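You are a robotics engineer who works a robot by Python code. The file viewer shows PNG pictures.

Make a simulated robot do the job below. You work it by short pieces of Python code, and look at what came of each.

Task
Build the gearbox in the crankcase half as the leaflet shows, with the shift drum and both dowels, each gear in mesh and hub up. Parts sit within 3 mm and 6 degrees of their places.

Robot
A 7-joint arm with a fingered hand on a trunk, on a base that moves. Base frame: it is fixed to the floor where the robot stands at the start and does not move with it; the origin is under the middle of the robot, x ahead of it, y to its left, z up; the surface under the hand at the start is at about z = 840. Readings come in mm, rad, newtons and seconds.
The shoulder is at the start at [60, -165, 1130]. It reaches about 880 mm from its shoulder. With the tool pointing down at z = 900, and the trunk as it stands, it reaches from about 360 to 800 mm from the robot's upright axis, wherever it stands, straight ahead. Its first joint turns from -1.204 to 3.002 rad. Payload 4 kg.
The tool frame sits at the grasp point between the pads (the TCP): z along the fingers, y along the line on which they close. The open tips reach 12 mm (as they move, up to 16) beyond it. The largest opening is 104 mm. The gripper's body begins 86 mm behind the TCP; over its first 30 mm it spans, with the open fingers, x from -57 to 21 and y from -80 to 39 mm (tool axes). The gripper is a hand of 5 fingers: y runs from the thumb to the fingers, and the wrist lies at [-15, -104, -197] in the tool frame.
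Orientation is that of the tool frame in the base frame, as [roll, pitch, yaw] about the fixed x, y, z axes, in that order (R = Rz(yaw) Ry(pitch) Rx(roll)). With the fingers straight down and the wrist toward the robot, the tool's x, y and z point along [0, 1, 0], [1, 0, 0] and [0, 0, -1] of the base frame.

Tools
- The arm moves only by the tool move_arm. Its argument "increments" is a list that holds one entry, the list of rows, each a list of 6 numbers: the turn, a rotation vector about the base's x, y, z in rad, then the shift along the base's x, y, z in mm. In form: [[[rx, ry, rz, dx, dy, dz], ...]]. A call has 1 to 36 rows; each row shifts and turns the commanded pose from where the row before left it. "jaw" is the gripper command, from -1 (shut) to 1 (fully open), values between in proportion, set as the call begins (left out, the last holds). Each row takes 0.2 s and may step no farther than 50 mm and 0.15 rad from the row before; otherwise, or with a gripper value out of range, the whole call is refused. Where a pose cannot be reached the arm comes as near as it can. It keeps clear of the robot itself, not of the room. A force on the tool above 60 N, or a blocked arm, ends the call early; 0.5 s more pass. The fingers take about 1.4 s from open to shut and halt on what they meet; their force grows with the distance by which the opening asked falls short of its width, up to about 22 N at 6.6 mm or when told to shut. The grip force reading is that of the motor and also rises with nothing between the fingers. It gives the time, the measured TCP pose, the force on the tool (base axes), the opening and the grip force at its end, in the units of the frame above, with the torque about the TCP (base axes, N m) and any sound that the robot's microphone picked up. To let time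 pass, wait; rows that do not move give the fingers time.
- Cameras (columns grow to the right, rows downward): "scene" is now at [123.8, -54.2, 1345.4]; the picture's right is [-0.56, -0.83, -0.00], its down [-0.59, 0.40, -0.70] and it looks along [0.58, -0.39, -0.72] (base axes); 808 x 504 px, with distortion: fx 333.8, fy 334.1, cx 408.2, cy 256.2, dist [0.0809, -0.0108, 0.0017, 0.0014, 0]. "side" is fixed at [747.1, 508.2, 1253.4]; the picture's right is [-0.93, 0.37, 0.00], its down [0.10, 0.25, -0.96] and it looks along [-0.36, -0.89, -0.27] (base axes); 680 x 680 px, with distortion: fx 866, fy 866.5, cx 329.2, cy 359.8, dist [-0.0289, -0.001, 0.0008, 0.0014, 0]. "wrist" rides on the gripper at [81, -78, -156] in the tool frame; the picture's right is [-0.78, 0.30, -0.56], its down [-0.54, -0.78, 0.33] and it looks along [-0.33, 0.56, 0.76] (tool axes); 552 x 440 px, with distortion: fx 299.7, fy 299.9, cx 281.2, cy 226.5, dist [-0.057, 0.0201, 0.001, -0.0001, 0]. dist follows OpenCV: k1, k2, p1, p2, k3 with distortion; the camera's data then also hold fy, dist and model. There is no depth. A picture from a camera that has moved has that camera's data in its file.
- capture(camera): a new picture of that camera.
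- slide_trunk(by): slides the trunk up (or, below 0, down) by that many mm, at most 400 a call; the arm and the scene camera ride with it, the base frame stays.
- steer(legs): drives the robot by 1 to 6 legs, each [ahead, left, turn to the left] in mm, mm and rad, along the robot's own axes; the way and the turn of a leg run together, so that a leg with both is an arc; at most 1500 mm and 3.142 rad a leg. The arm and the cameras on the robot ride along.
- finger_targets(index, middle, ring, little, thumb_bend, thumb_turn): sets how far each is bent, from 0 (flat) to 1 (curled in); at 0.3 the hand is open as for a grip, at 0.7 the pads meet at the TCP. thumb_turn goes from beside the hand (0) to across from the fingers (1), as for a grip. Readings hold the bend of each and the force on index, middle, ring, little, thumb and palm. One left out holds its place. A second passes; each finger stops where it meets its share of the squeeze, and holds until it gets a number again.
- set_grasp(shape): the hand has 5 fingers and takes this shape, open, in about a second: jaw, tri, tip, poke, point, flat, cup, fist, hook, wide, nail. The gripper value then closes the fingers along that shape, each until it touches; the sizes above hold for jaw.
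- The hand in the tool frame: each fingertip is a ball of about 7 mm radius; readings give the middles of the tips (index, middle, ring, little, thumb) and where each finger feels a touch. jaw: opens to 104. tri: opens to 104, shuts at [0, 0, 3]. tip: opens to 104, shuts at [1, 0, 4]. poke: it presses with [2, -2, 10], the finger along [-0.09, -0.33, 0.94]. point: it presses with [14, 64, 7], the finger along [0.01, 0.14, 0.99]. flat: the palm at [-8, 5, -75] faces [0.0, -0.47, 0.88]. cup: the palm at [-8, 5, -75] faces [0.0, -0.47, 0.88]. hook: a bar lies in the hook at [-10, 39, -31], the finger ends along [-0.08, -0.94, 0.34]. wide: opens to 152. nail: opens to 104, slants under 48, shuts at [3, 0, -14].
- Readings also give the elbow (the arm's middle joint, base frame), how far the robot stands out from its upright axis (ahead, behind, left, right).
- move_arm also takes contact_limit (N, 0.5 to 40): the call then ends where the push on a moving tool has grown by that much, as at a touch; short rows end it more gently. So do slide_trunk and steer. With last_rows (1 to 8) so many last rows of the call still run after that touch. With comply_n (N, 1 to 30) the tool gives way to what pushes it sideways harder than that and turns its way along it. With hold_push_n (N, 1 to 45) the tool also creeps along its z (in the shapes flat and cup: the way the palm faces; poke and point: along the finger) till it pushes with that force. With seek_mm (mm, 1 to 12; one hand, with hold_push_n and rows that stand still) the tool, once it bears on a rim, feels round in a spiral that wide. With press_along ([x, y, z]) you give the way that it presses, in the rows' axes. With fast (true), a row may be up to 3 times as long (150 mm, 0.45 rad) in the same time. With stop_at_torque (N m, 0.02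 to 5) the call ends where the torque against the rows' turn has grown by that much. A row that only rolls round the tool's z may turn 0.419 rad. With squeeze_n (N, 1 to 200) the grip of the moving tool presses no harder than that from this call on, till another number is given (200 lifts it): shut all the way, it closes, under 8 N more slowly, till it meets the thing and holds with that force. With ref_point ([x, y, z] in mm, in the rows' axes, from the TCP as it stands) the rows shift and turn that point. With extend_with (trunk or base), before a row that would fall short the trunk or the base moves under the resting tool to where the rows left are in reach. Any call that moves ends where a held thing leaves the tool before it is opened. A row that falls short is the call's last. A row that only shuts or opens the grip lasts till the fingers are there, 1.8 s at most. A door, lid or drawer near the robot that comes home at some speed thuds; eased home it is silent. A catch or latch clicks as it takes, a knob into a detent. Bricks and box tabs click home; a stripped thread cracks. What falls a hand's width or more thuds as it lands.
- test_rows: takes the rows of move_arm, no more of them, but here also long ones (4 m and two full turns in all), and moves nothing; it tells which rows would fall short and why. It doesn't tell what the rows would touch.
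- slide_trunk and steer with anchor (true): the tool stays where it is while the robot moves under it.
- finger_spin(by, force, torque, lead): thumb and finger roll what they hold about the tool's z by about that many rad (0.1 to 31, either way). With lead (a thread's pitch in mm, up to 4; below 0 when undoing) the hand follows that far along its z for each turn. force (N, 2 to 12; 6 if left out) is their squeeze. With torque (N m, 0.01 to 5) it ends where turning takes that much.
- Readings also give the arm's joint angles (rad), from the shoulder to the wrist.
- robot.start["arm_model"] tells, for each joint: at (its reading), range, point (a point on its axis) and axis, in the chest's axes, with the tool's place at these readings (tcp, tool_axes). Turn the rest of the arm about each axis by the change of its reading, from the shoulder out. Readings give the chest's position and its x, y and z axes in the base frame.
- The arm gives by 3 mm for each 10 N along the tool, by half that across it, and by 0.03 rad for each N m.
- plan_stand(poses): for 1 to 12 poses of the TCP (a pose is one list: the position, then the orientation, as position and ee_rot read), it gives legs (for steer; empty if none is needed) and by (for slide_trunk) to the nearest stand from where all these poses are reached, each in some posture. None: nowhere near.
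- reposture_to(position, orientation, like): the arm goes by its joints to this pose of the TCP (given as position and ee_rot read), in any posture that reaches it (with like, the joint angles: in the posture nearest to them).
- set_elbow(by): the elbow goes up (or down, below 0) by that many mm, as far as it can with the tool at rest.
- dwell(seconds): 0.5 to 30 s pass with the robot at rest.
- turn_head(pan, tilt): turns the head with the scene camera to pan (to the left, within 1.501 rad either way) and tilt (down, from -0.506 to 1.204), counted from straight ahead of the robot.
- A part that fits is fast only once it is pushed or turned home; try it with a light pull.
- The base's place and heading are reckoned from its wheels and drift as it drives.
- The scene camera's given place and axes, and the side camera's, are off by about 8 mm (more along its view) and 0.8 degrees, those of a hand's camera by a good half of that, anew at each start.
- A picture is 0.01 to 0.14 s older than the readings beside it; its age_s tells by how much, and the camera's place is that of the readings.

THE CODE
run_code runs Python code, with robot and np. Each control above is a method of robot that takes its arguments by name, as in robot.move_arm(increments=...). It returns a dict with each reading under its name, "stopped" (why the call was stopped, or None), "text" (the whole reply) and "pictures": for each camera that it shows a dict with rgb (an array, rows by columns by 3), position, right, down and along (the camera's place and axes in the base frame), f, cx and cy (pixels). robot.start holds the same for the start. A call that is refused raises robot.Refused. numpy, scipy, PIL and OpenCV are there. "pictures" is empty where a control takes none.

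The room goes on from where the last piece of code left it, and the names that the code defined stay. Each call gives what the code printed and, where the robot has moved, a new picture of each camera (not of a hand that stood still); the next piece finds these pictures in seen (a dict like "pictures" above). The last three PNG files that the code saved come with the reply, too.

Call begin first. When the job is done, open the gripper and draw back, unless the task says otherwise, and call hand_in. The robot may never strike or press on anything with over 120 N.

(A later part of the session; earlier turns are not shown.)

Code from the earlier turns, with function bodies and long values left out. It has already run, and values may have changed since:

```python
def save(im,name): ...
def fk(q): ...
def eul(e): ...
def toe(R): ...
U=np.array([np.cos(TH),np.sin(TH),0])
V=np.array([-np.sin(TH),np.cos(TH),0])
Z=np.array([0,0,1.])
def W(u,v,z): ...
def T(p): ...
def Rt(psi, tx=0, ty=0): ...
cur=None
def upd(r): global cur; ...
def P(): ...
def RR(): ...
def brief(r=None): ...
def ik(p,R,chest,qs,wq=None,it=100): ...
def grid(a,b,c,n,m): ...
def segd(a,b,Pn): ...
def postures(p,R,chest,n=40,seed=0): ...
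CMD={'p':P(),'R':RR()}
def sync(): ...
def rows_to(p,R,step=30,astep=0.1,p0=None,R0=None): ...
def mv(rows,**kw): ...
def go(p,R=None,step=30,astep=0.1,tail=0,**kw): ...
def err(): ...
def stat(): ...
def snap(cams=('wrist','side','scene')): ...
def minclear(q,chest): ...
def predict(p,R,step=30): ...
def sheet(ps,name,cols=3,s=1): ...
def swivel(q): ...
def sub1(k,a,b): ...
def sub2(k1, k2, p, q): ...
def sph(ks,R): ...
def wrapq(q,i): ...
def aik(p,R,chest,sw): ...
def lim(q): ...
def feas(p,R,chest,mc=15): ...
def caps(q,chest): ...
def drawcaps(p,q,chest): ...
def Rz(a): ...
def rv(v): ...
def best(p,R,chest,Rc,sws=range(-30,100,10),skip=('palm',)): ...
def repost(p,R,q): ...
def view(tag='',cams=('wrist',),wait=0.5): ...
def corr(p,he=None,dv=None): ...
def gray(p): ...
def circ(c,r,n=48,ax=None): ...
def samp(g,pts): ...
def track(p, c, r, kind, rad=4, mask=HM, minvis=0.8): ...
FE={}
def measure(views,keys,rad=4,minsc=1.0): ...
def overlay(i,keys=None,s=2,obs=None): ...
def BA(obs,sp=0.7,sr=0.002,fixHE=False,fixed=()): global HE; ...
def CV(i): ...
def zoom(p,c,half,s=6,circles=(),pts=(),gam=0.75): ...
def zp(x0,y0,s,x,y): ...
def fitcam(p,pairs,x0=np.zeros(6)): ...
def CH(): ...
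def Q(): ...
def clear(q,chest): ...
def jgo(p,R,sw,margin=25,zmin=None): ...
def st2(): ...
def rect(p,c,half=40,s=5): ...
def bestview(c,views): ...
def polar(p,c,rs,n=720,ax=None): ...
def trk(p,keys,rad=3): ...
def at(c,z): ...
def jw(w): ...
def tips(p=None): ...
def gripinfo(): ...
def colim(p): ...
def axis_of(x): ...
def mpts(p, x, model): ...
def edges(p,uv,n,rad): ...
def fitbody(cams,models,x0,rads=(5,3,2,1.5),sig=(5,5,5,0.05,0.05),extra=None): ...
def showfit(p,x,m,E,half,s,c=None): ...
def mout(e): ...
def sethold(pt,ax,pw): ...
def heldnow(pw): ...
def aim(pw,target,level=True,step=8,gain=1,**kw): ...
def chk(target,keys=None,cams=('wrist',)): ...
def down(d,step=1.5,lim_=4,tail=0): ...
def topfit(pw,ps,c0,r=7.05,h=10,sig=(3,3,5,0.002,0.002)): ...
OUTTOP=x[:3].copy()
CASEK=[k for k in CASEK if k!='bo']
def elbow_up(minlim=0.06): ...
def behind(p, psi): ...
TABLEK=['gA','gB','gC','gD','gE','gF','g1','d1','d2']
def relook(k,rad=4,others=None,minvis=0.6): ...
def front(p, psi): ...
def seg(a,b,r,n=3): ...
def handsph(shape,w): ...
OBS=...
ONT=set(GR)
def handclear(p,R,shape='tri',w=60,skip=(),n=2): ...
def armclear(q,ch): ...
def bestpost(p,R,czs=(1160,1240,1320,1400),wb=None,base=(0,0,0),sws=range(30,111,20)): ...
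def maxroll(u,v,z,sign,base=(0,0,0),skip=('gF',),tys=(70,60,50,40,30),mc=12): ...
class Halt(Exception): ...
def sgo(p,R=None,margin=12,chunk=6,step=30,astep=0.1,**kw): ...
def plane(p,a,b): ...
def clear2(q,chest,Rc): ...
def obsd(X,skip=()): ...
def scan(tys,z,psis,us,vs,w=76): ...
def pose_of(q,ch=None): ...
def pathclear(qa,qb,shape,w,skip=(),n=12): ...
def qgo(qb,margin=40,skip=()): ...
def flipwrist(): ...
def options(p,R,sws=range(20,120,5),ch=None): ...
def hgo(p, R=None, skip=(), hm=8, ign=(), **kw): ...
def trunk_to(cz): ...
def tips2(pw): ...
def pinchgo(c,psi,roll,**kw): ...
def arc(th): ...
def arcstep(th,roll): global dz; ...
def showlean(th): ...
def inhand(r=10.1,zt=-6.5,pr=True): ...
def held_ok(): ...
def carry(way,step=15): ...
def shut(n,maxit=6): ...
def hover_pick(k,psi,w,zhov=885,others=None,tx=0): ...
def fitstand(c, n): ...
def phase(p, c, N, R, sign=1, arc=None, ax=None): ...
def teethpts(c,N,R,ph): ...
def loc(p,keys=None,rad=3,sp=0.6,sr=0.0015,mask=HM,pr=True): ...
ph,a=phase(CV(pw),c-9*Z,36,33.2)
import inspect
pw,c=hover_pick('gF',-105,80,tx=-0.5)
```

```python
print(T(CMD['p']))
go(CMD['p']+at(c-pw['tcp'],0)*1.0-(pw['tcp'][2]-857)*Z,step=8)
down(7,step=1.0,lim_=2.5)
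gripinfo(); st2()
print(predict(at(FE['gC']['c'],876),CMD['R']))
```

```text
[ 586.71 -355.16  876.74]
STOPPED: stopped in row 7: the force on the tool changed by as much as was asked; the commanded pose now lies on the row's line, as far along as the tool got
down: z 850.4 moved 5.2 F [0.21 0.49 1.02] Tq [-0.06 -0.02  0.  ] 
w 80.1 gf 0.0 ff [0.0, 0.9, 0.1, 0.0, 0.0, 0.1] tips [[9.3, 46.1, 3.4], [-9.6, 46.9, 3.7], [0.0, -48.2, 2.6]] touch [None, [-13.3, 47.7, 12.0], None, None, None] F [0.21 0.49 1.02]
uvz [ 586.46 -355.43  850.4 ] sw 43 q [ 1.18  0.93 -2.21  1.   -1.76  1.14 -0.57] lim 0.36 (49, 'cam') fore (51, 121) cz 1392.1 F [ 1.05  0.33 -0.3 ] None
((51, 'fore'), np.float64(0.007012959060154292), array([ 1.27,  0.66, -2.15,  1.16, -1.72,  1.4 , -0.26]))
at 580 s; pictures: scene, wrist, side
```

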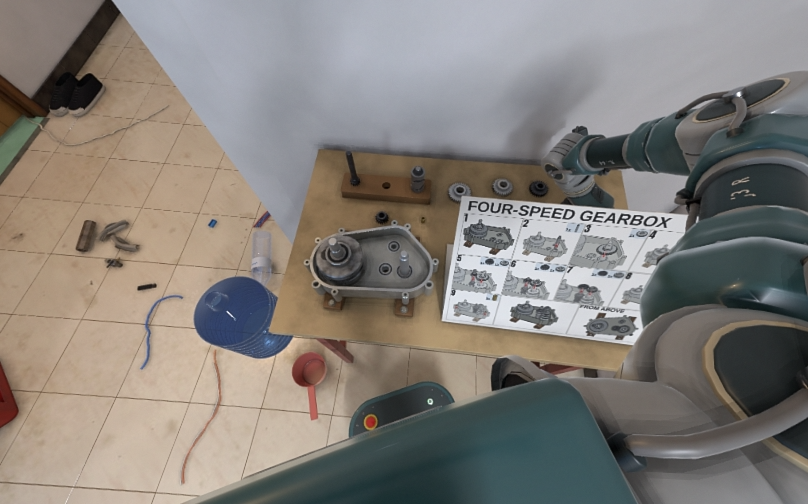

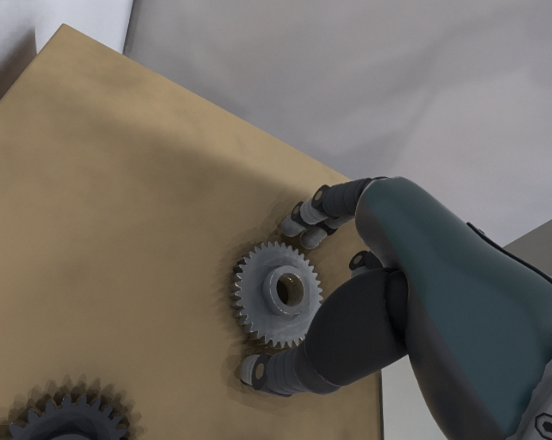

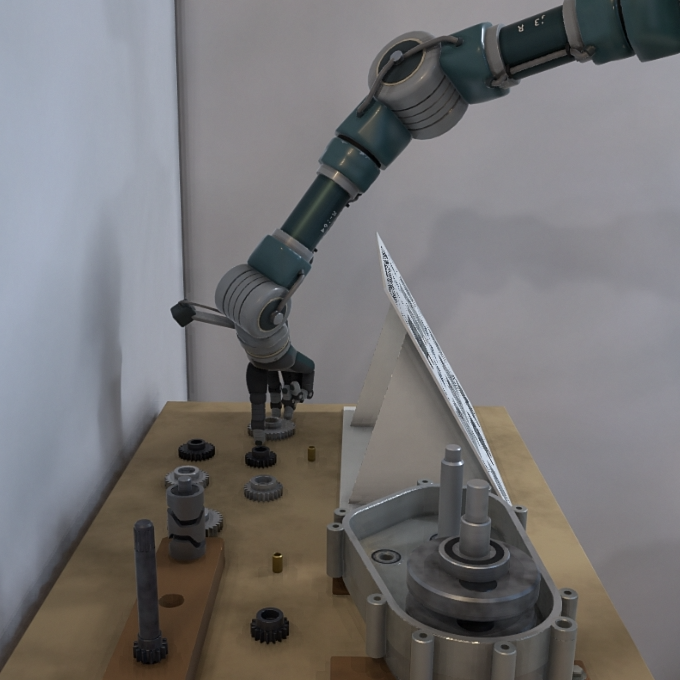

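```python
elbow_up(); st2()
print(T(CMD['p']), T(P()))
go(CMD['p']-1.0*Z,step=0.5); upd(robot.dwell(seconds=0.5)); gripinfo()
mv([[0.]*6]*2,jaw=jw(70)); gripinfo()
shut(9)
t=inhand()
print(T(CMD['p']), T(P()))
```

```text
uvz [ 586.53 -355.07  850.5 ] sw 35 q [ 1.26  0.89 -2.39  1.01 -1.65  1.08 -0.56] lim 0.17 (49, 'cam') fore (57, 122) cz 1391.2 F [0.11 0.26 0.3 ] None
[ 586.63 -355.74  850.4 ] [ 586.53 -355.07  850.5 ]
w 80.1 gf 0.0 ff [0.0, 1.5, 0.1, 0.1, 1.0, 0.1] tips [[9.3, 46.1, 3.4], [-9.6, 46.9, 3.7], [0.0, -48.2, 2.6]] touch [None, [-13.0, 48.5, 12.5], None, None, [2.9, -53.0, 11.5]] F [-0.74  0.09  3.05]
w 62.8 gf 0.5 ff [2.3, 2.8, 0.0, 0.0, 8.9, 0.0] tips [[9.1, 39.0, 4.0], [-9.6, 38.8, 3.5], [0.3, -36.3, 3.3]] touch [[6.2, 33.9, 3.9], [-6.7, 33.8, 4.0], None, None, [2.3, -37.2, 7.9]] F [-0.15  0.81  3.79]
w 60.0 gf 9.1 ff [3.3, 4.0, 0.0, 0.0, 10.4, 0.1] tips [[8.8, 36.5, 3.5], [-9.1, 37.8, 3.4], [0.2, -37.7, 2.8]] touch [[7.3, 33.4, 3.8], [-7.1, 32.3, 3.6], None, None, [1.1, -35.0, 6.4]] F [-0.42  1.49  3.82]
  t 584.9 bore px [289.8  287.16] scale 0.992 w 60.0 [[7.3, 33.4, 3.8], [-7.1, 32.3, 3.6], [1.1, -35.0, 6.4]]
[ 586.63 -355.74  849.4 ] [ 586.8  -354.42  851.2 ]
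at 585 s; pictures: scene, wrist, side
```

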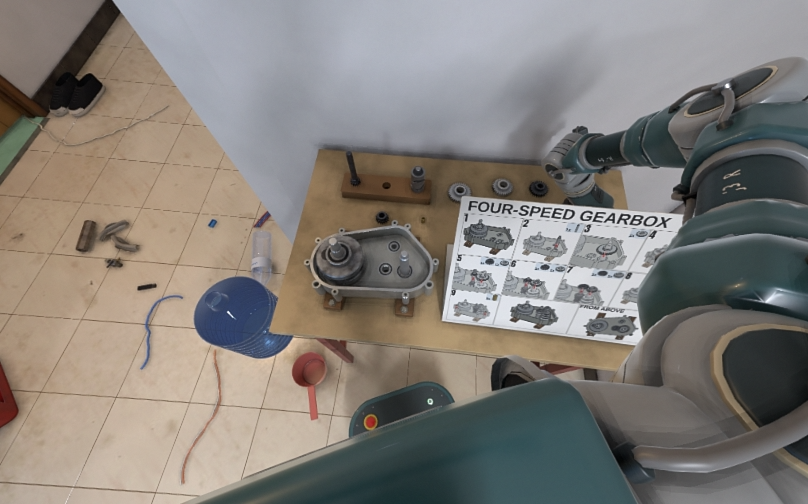

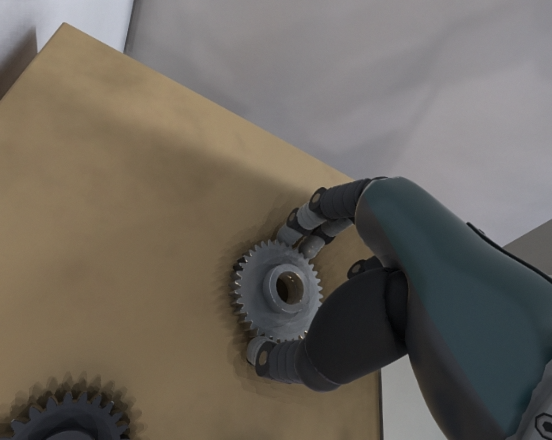

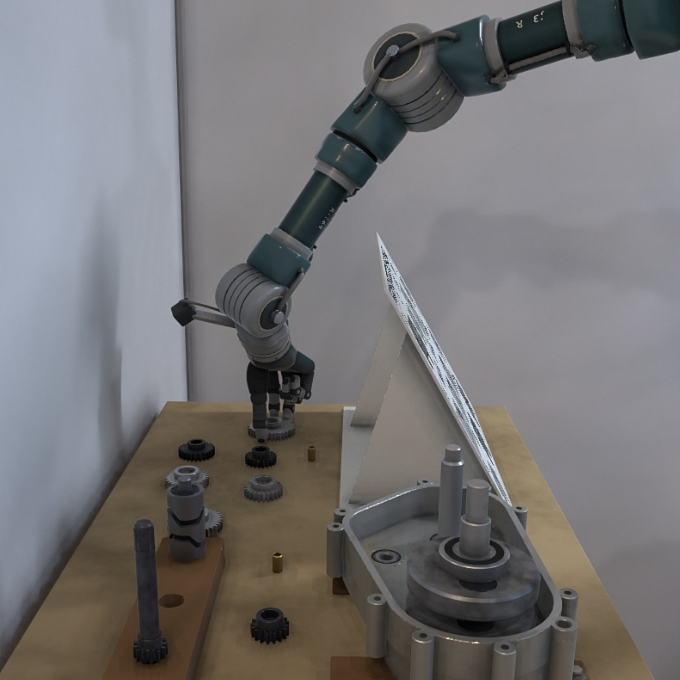

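```python
def hop(tgt,zc=876.5,zend=870.5,step=36):
    p0=CMD['p'].copy(); a=at(p0,zc); b=at(tgt,zc); n=int(np.ceil(np.linalg.norm(b-a)/step))
    way=[p0+(a-p0)*0.4,a]+[a+(b-a)*s for s in (0.5-0.5*np.cos(np.pi*np.arange(1,n+3)/(n+2)))]+[at(b,zend)]
    rows=[]; q=p0
    for w_ in way: rows.append([0,0,0]+list(w_-q)); q=w_
    print('rows',len(rows),'max',max(np.linalg.norm(r[3:]) for r in rows))
    return mv(rows)
r=hop(FE['gC']['c'],step=40)
gripinfo()
down(3,step=1,lim_=2)
t=inhand(); st2()
```

```text
rows 11 max 39.100464682159505
w 59.4 gf 8.5 ff [4.4, 5.1, 0.0, 0.0, 8.5, 0.1] tips [[7.4, 37.1, 3.4], [-9.1, 37.8, 3.4], [-0.2, -36.9, 3.0]] touch [[6.0, 32.9, 4.6], [-6.7, 32.3, 4.0], None, None, [0.9, -31.8, 2.0]] F [-0.07 -0.35 -2.3 ]
STOPPED: stopped in row 3: the force on the tool changed by as much as was asked; the commanded pose now lies on the row's line, as far along as the tool got
down: z 870.4 moved 0.1 F [-0.11 -0.19 -1.29] Tq [-0.03  0.02  0.02] 
  t 589.5 bore px [290.19 287.45] scale 0.99 w 59.4 [[6.1, 33.1, 4.0], [-7.0, 33.0, 4.2], [-0.8, -32.3, 3.2]]
uvz [ 577.69 -151.35  870.4 ] sw 61 q [ 1.21  0.67 -2.06  1.14 -1.79  1.43 -0.27] lim 0.5 (56, 'cam') fore (59, 128) cz 1395.0 F [-0.34  0.29 -1.3 ] None
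at 590 s; pictures: scene, wrist, side
```

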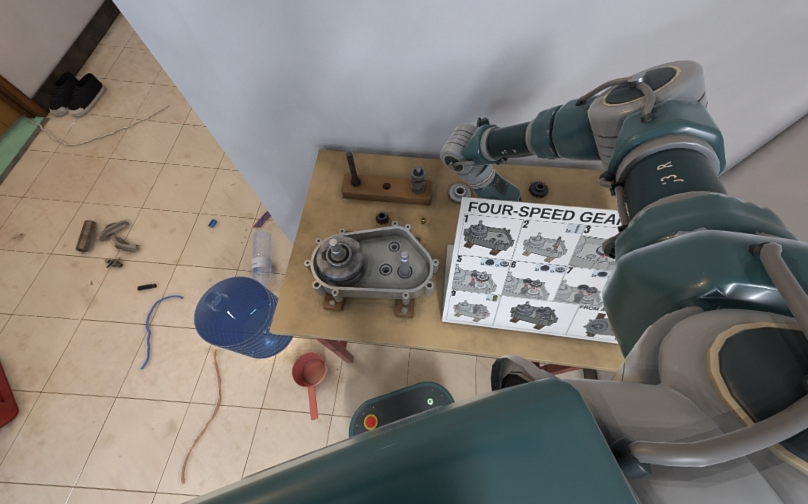

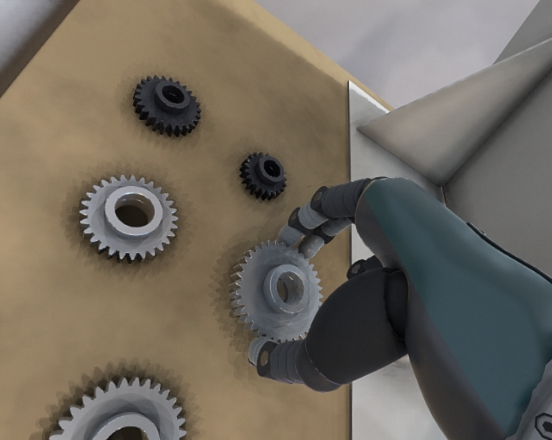

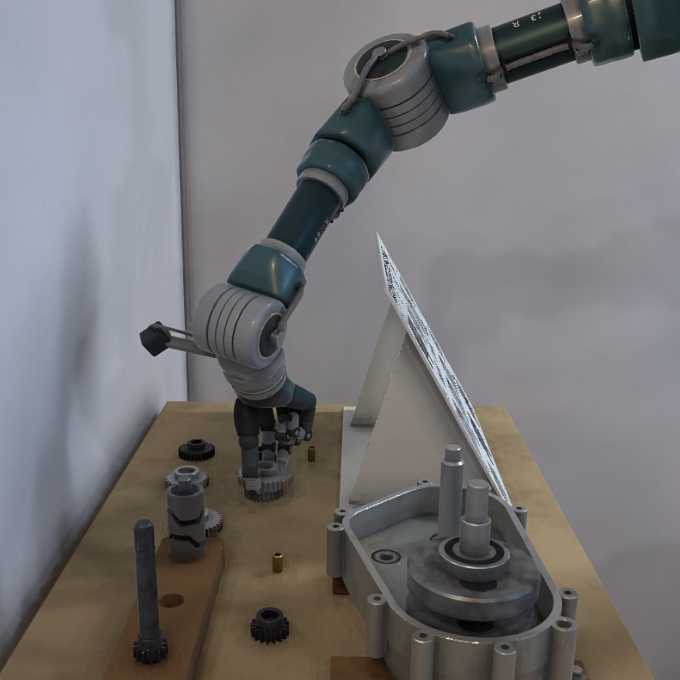

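```python
go(CMD['p']-0.7*Z,step=0.7); upd(robot.dwell(seconds=0.5)); print(T(cur['mean force']))
mv([[0.]*6]*4,jaw=jw(76)); gripinfo()
FE['gF']['c']=at(FE['gC']['c'],876.5)
pw,c,t=relook('gF',6,['gA','gB','gD','gE']); FE['gF']['c']=c
ph=phase(CV(pw),c-9*Z,36,33.2,1,arc=[(-60,120)]); print(ph, phase(CV(pw),c-9*Z,36,33.2,1))
save(zoom(CV(pw),c,90,5,circles=[(c,10.1),(c,15)],pts=teethpts(c-9*Z,36,33.2,ph[0])),'a.png')
```

```text
[-0.53 -0.68 -0.64]
w 75.1 gf 0.0 ff [0.0, 0.0, 0.1, 0.0, 0.1, 0.0] tips [[8.8, 45.0, 3.9], [-9.3, 45.1, 3.6], [-0.2, -46.1, 3.5]] touch None F [-0.22  0.01 -0.05]
loc n 3 maxres 1.57 tcp [ 577.77 -151.6   867.89] -cmd [-2.01 -0.09 -1.71] R [-0.18 -0.07  0.12]
gF seen at [ 579.2  -150.92  876.5 ] shift [-0.58  0.58  0.  ] scale 1.01 score 3.2
(np.float64(4.654063238670639), np.float64(7.329837766264622)) (np.float64(4.642081536710002), np.float64(5.733662380950932))
at 593 s; pictures: scene, wrist, side, a.png
```

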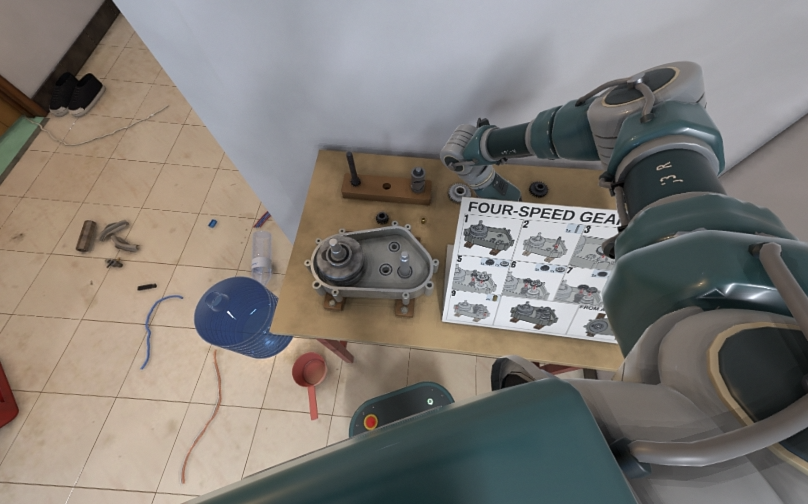

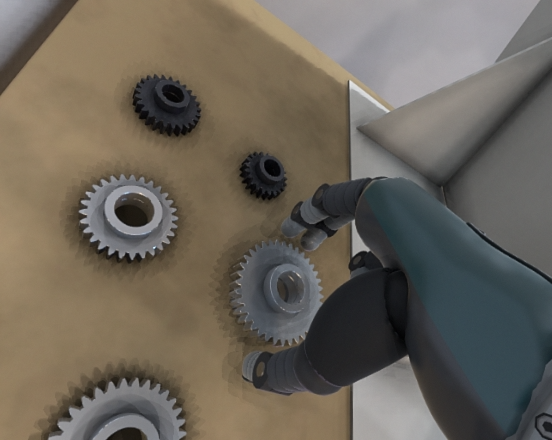

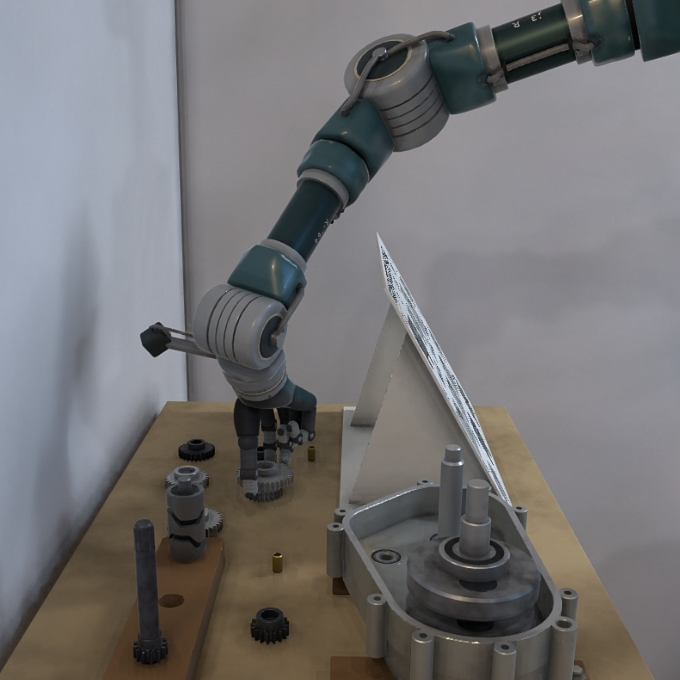

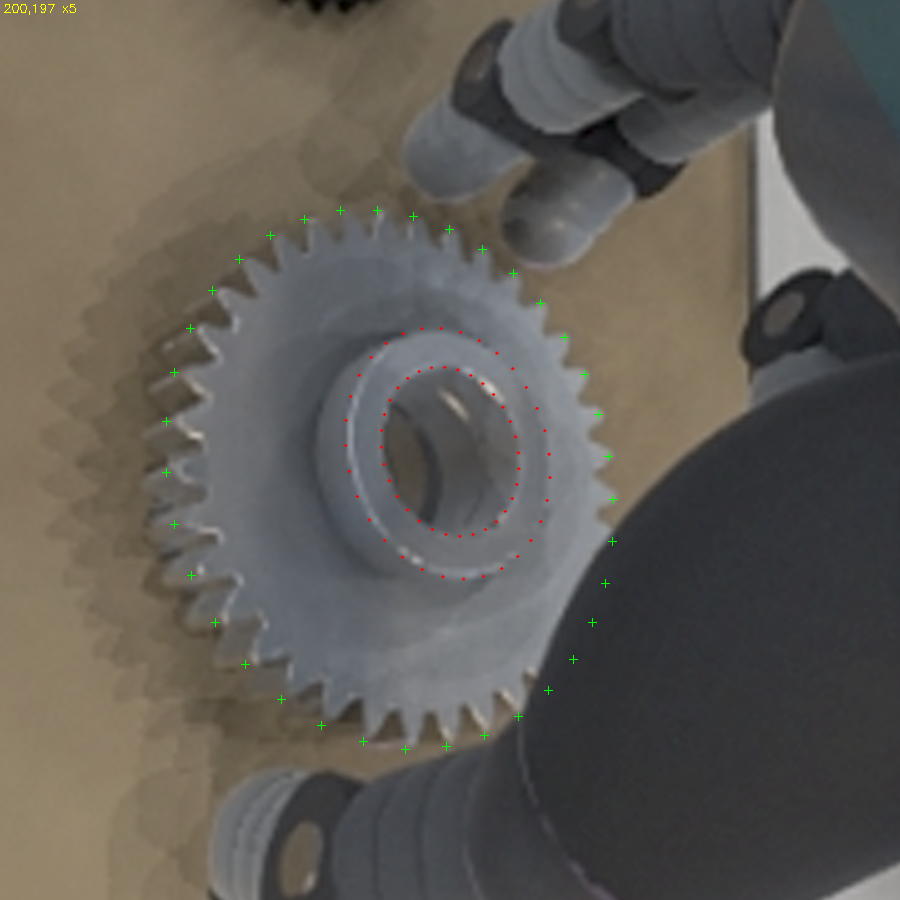

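```python
print(T(CMD['p']),T(P()))
go(CMD['p']+at(c-pw['tcp'],0)-3.7*Z,Rt(-105,-0.5,0),step=2); elbow_up()
mv([[0.]*6]*2,jaw=jw(68))
shut(12); print(T(P()))
t=inhand(zt=-10)
go(CMD['p']+4*Z,step=2); gripinfo(); t=inhand(zt=-10)
upd(robot.dwell(seconds=4)); t=inhand(zt=-10); gripinfo()
```

```text
[ 579.78 -151.5   869.6 ] [ 579.27 -151.24  869.7 ]
w 58.5 gf 12.0 ff [6.7, 5.8, 0.0, 0.0, 12.2, 0.0] tips [[9.0, 35.9, 3.7], [-8.5, 37.6, 3.3], [-0.2, -37.1, 2.5]] touch [[8.0, 32.2, 3.8], [-7.3, 32.6, 4.1], None, None, [-1.4, -33.3, 3.2]] F [ 0.59 -0.44  0.1 ]
[ 580.34 -148.85  866.  ]
  t 597.5 bore px [296.2  288.08] scale 0.991 w 58.5 [[8.0, 32.2, 3.8], [-7.3, 32.6, 4.1], [-1.4, -33.3, 3.2]]
w 58.5 gf 11.9 ff [6.6, 5.8, 0.0, 0.1, 12.3, 0.0] tips [[9.0, 35.9, 3.7], [-8.5, 37.6, 3.3], [-0.2, -37.1, 2.5]] touch [[7.7, 32.2, 3.6], [-6.9, 33.4, 4.2], None, None, [-1.4, -32.0, 2.8]] F [-0.04  0.09 -2.6 ]
  t 598.3 bore px [296.63 288.92] scale 0.978 w 58.5 [[7.7, 32.2, 3.6], [-6.9, 33.4, 4.2], [-1.4, -32.0, 2.8]]
  t 602.3 bore px [296.17 288.89] scale 0.978 w 58.4 [[7.9, 31.2, 3.6], [-6.9, 33.0, 4.1], [-0.9, -32.2, 3.6]]
w 58.4 gf 12.0 ff [6.5, 5.6, 0.0, 0.1, 12.1, 0.0] tips [[9.0, 35.9, 3.7], [-8.5, 37.6, 3.3], [0.0, -39.1, 3.7]] touch [[7.9, 31.2, 3.6], [-6.9, 33.0, 4.1], None, None, [-0.9, -32.2, 3.6]] F [-0.08 -0.01 -2.28]
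at 602 s; pictures: scene, wrist, side
```

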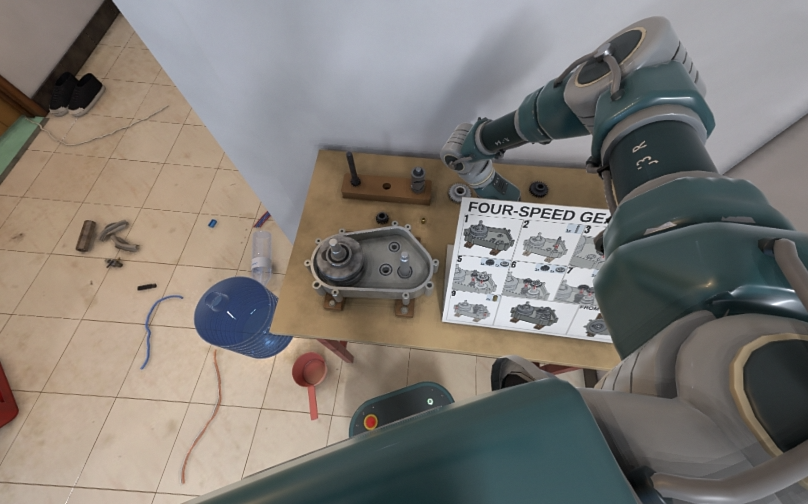

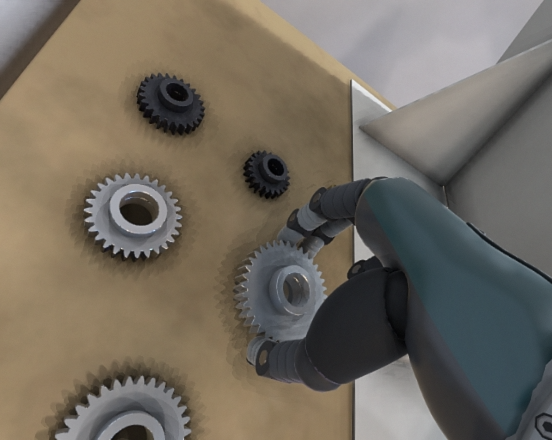

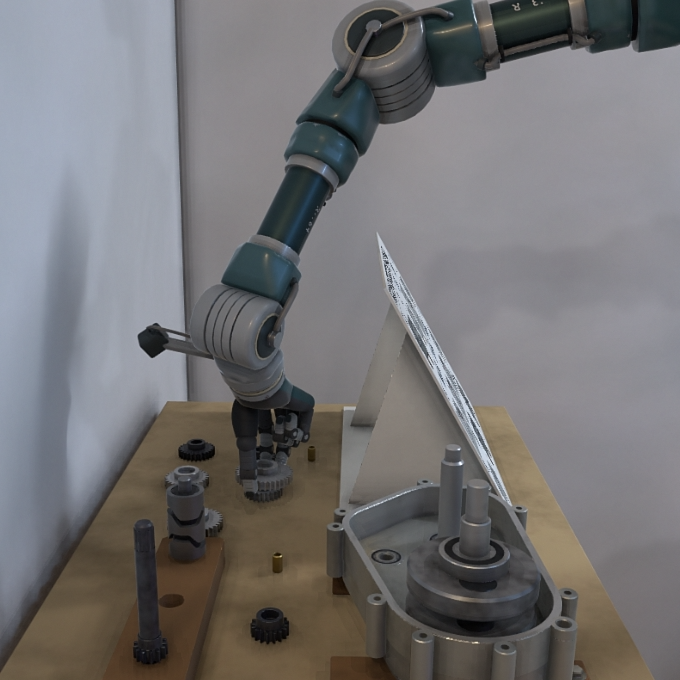

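```python
go(CMD['p']+14*Z,step=7)
try:
    carry([(595,-60,895,-90),(555,-10,905,-85),(545,40,960,-70),(520,70,1020,-40),(470,75,1020,-20),(393.7,54.2,1015,-20)],step=20)
except Halt as e: print('HALT',e)
st2(); gripinfo(); t=inhand(zt=-10)
```

```text
uvz [ 388.82   56.39 1013.6 ] sw 69 q [ 1.55  0.45 -2.26  2.25 -2.34  1.65 -0.41] lim 0.27 (34, 'palm') fore (162, 258) cz 1394.5 F [ 0.06 -0.41 -2.4 ] None
w 57.8 gf 12.8 ff [6.6, 5.7, 0.0, 0.1, 12.4, 0.0] tips [[9.0, 35.9, 3.7], [-8.5, 37.6, 3.3], [-0.8, -38.2, 3.6]] touch [[7.1, 30.7, 4.0], [-6.9, 32.7, 4.4], None, None, [-0.1, -32.9, 3.2]] F [ 0.06 -0.41 -2.4 ]
  t 613.0 bore px [297.01 288.38] scale 0.905 w 57.8 [[7.1, 30.7, 4.0], [-6.9, 32.7, 4.4], [-0.1, -32.9, 3.2]]
at 613 s; pictures: scene, wrist, side
```

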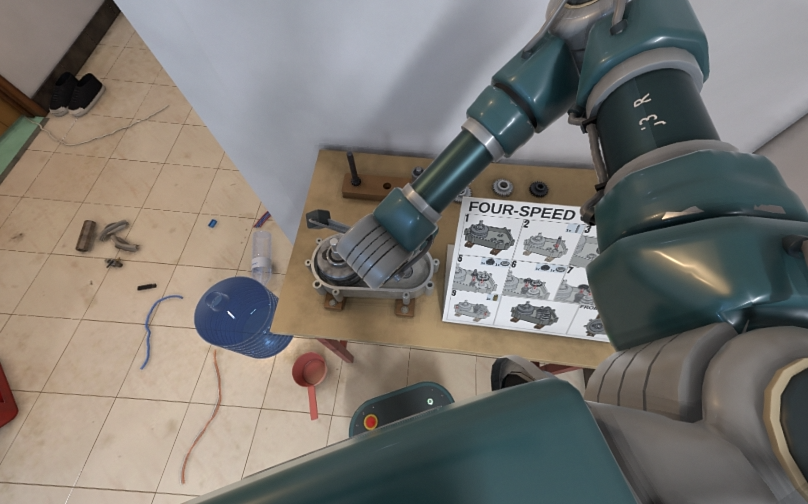

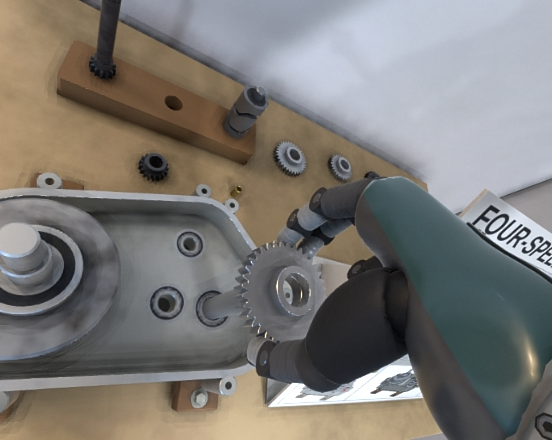

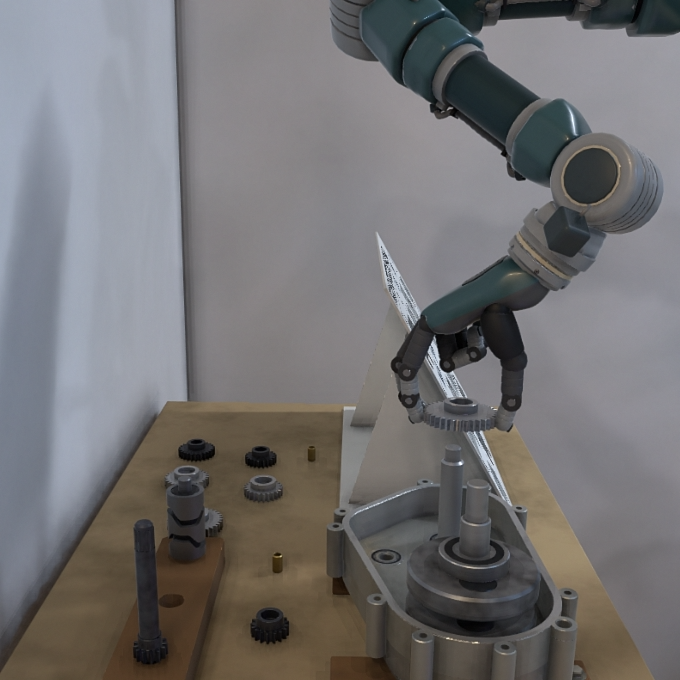

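```python
pw,ps=view('gF',('wrist','side')); loc(pw,CASEK); print(T(P()))
g0=pw['tcp']+pw['Rtool']@np.array([0,0,-10])
sheet([zoom(CV(pw),g0,60,6,circles=[(g0,10.1),(g0,15)]),zoom(CV(ps),g0-8*Z,60,6,circles=[(g0,10.1),(g0,15),(g0-9*Z,33.2),(g0-18*Z,33.2)],pts=[OUTTOP])],'a.png',2)
```

```text
loc n 8 maxres 0.23 tcp [ 390.94   56.23 1014.18] -cmd [-2.76  2.03 -0.82] R [ 0.19  0.27 -0.13]
[ 388.89   56.74 1013.7 ]
at 613 s; pictures: scene, wrist, side, a.png
```

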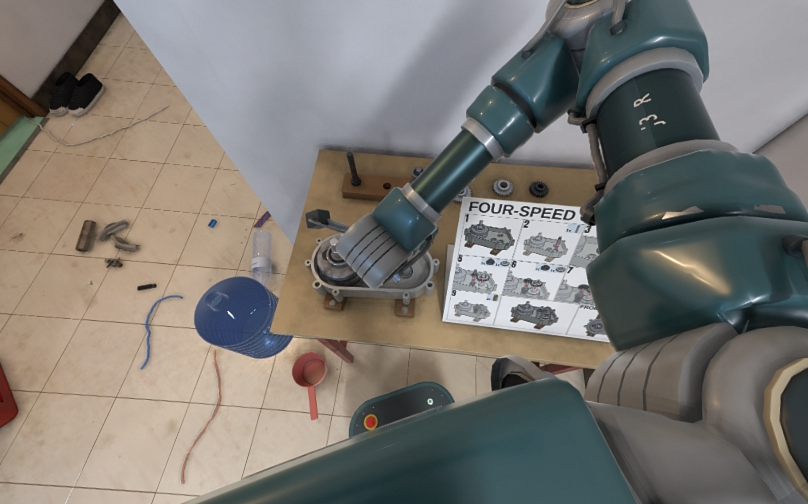

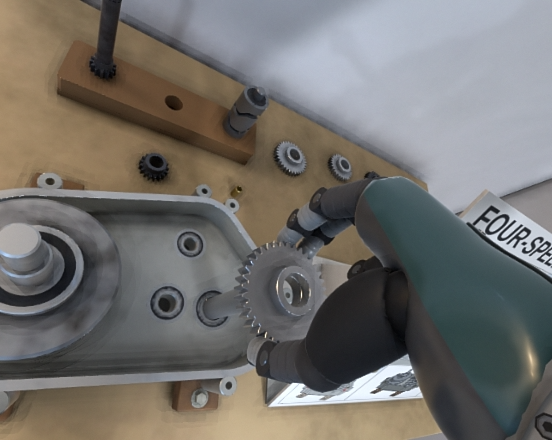

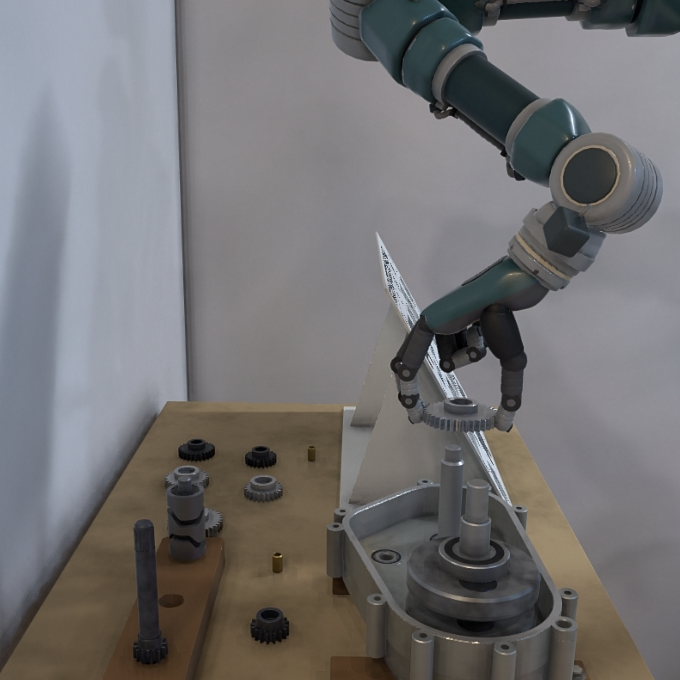

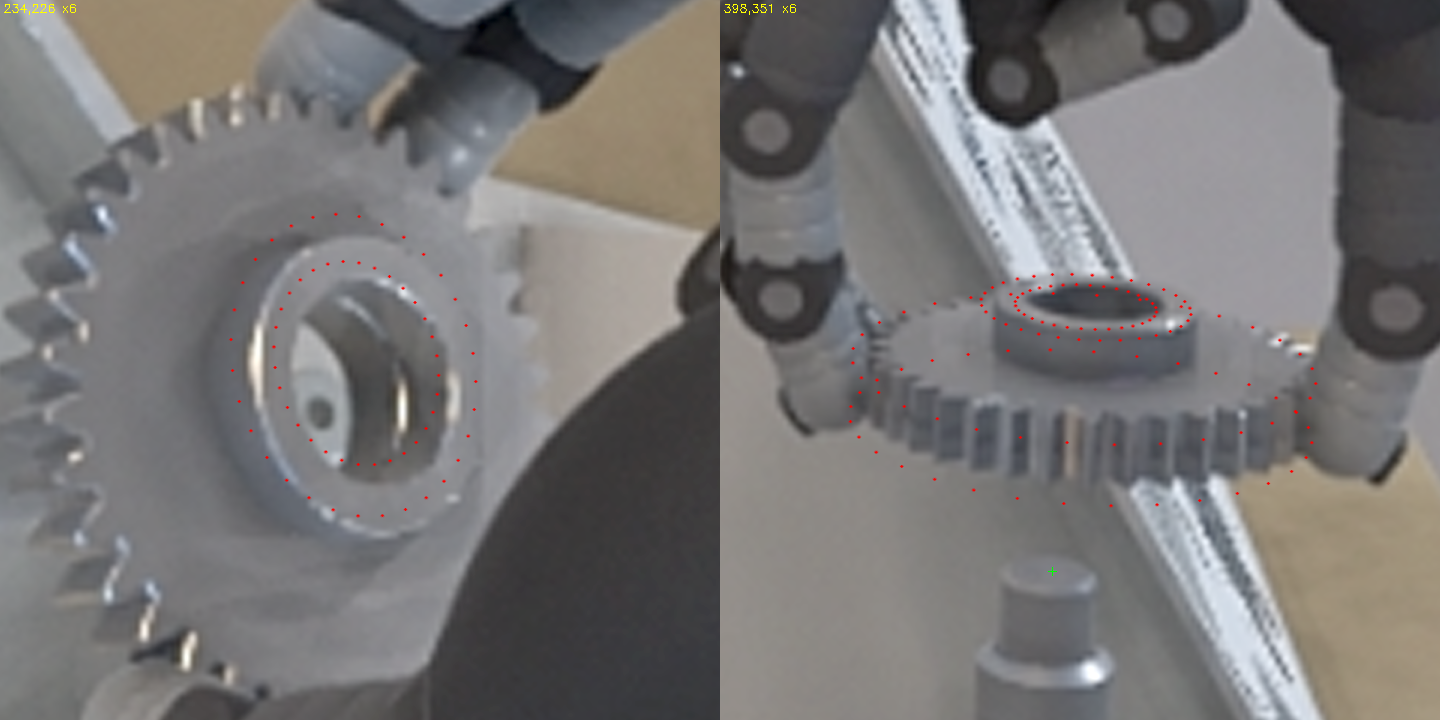

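```python
def gearmodels(R,rh=15,rb=10.1):
    mw=[('ring',0,rb,'near'),('ring',-0.5,rb,'far'),('ring',-9,rh,'near'),('ring',-0.5,rh,'near'),('ring',-17.3,rb,(130,230))]
    ms=[('ring',-18,R-1,(-55,55)),('ring',-9,rh,(-60,60)),('ring',0,rb,'all'),('side',-2,-7,rh),('ring',-0.3,rh,'far')]
    return [mw,ms]
M=gearmodels(33.2)
x,sd_,E=fitbody([CV(pw),CV(ps)],M,np.r_[g0+T(np.zeros(3))*0-1.5*U-1*V,0,-0.07],rads=(4,3,2,1.5),sig=(5,5,5,0.1,0.1))
print(T(x[:3]),np.degrees(x[3:]),sd_)
sheet([showfit(CV(pw),x,M[0],E[0],60,6,x[:3]),showfit(CV(ps),x,M[1],E[1],60,6,x[:3]-8*Z)],'a.png',2)
```

```text
[ 389.26   54.21 1024.41] [-1.1  -3.03] [0.08 0.12 0.1  0.01 0.01]
at 613 s; pictures: a.png
```

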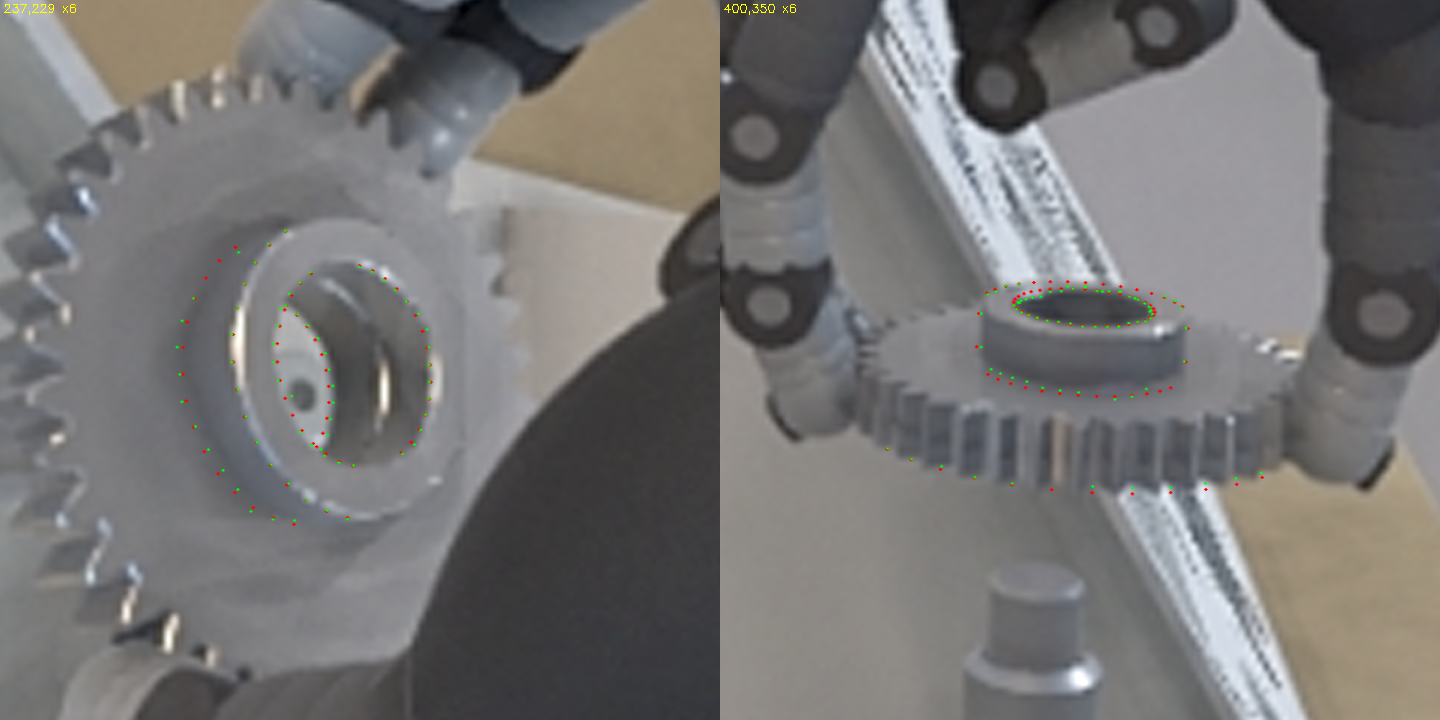

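```python
def gearmodels(R,rh=15,rb=10.1):
    mw=[('ring',0,rb,'near'),('ring',-0.5,rb,'far'),('ring',-8,rh,'near'),('ring',-0.5,rh,'near'),('ring',-17.3,rb,(130,230))]
    ms=[('ring',-18,R-0.7,(-55,55)),('ring',-8,rh,(-60,60)),('ring',0,rb,'near'),('side',-2,-6,rh),('ring',-0.3,rh,'far')]
    return [mw,ms]
M=gearmodels(33.2)
x,sd_,E=fitbody([CV(pw),CV(ps)],M,x,rads=(2,1.5),sig=(5,5,5,0.1,0.1))
print(T(x[:3]),np.degrees(x[3:]),sd_)
ax=axis_of(x); sethold(x[:3]-18*ax,ax,pw)
tg=at(OUTTOP,OUTTOP[2]+6)
aim(pw,tg,step=6)
pw,ps=chk(tg,cams=('wrist','side'))
pt,ax=heldnow(pw)
x,sd_,E=fitbody([CV(pw),CV(ps)],M,np.r_[pt+18*ax,T(ax)[:2]],rads=(3,2,1.5),sig=(5,5,5,0.1,0.1))
print('gear bottom',T(x[:3]-18*axis_of(x)),np.degrees(x[3:]),'OUTTOP',T(OUTTOP)); gripinfo()
sheet([showfit(CV(pw),x,M[0],E[0],60,6,x[:3]),showfit(CV(ps),x,M[1],E[1],60,6,x[:3]-8*Z)],'a.png',2)
```

```text
[ 389.21   54.29 1024.58] [-0.58 -2.32] [0.08 0.13 0.13 0.01 0.01]
held in tool [-1.69 -1.    7.59] [-2.29 -0.06]
loc n 8 maxres 0.2 tcp [395.54  54.62 996.7 ] -cmd [-2.35  0.69 -0.32] R [ 0.37  0.13 -0.16]
   held-target [ 0.42 -1.32  0.49] tilt [-0.14 -0.18] F [ 0.41  0.35 -2.41]
gear bottom [394.01  53.29 989.08] [-0.27 -0.74] OUTTOP [393.51  54.45 982.68]
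w 57.8 gf 11.9 ff [6.5, 5.7, 0.0, 0.1, 12.5, 0.0] tips [[9.0, 35.9, 3.7], [-8.5, 37.6, 3.3], [-0.8, -38.2, 3.6]] touch [[8.1, 30.5, 4.0], [-7.1, 33.2, 3.7], None, None, [0.0, -33.0, 3.1]] F [ 0.41  0.35 -2.41]
at 615 s; pictures: scene, wrist, side, a.png
```

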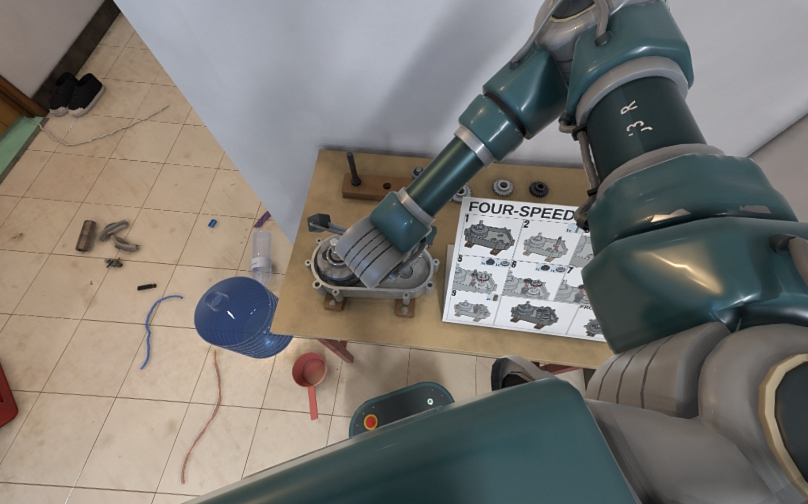

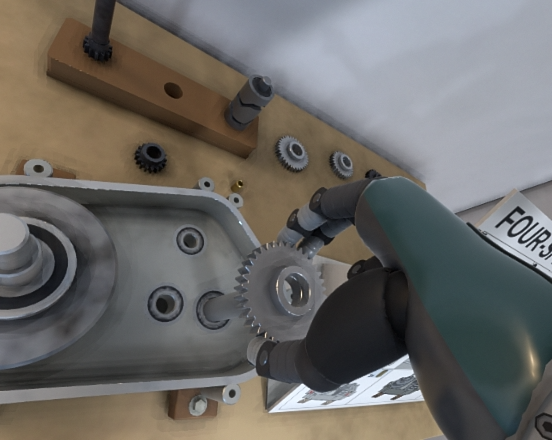

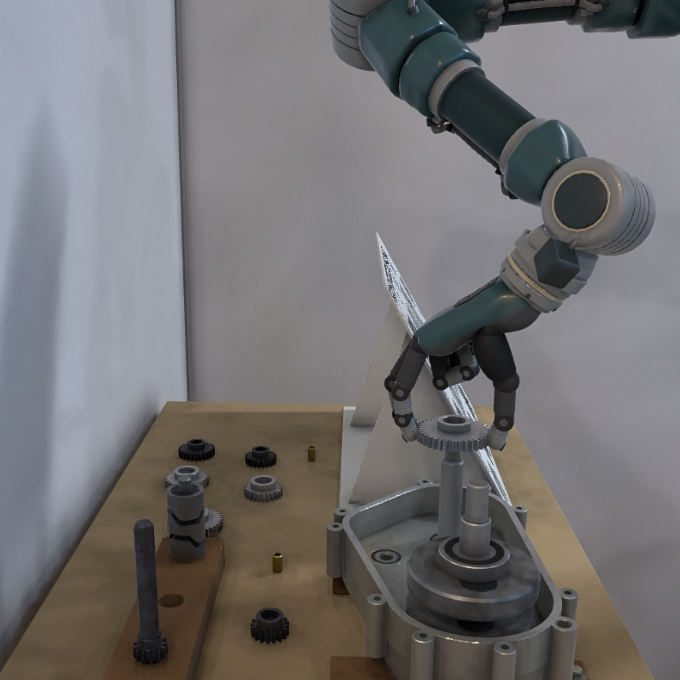

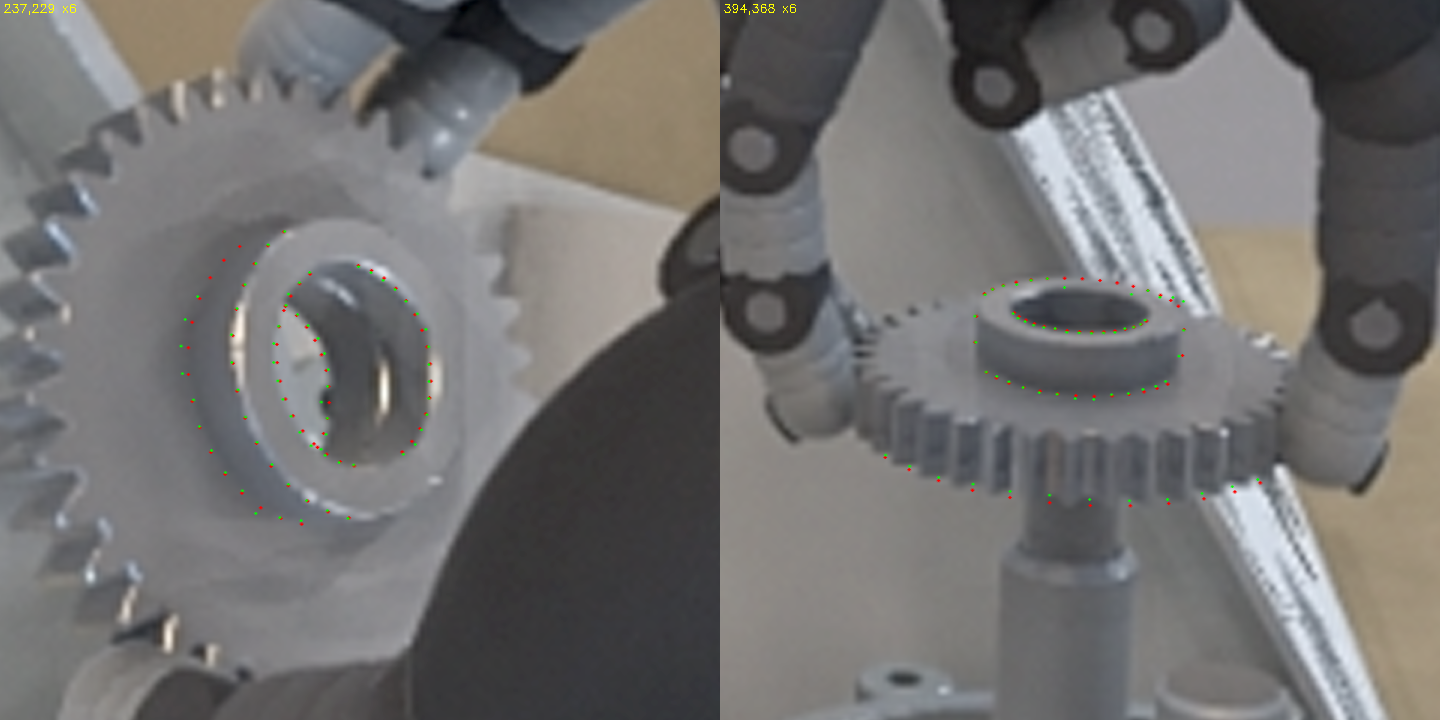

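```python
ax=axis_of(x); sethold(x[:3]-18*ax,ax,pw)
tg=at(OUTTOP,OUTTOP[2]-7)
aim(pw,tg,step=3,contact_limit=3)
pw=chk(tg)
aim(pw,tg-2*Z,step=2,contact_limit=3)
pw=chk(tg-2*Z)
down(20,step=2,lim_=3)
pw,ps=chk(tg-22*Z,cams=('wrist','side')); gripinfo()
pt,ax=heldnow(pw)
sheet([zoom(CV(pw),pt+18*ax,60,6,circles=[(pt+18*ax,10.1,ax)]),zoom(CV(ps),pt+10*ax,60,6,circles=[(pt,32.5,ax)])],'a.png',2)
```

```text
held in tool [-1.49 -0.97  7.67] [-2.86  0.01]
loc n 8 maxres 0.15 tcp [396.02  55.39 984.01] -cmd [-1.4   0.21  0.42] R [ 0.15 -0.06 -0.13]
   held-target [ 0.98 -0.51  0.74] tilt [-0.19  0.22] F [ 0.1  -0.2  -2.45]
loc n 8 maxres 0.27 tcp [395.64  55.97 981.29] -cmd [-0.82  0.3   0.45] R [-0.03 -0.26 -0.12]
   held-target [0.6  0.07 0.02] tilt [-0.21  0.18] F [-0.34  0.29 -2.13]
down: z 961.7 moved 19.1 F [ 0.31 -0.14 -2.43] Tq [-0.04  0.   -0.05] 
loc n 8 maxres 0.46 tcp [395.28  56.16 961.62] -cmd [-1.18  0.49  0.77] R [-0.08 -0.23 -0.14]
   held-target [0.24 0.26 0.35] tilt [-0.18  0.23] F [ 0.31  0.01 -2.16]
w 58.0 gf 11.4 ff [6.6, 6.3, 0.0, 0.0, 12.9, 0.0] tips [[9.0, 35.9, 3.7], [-8.1, 37.1, 4.0], [-0.5, -38.2, 3.5]] touch [[8.4, 30.5, 4.0], [-6.8, 32.4, 3.1], None, None, [0.5, -33.6, 2.3]] F [ 0.31  0.01 -2.16]
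at 622 s; pictures: scene, wrist, side, a.png
```

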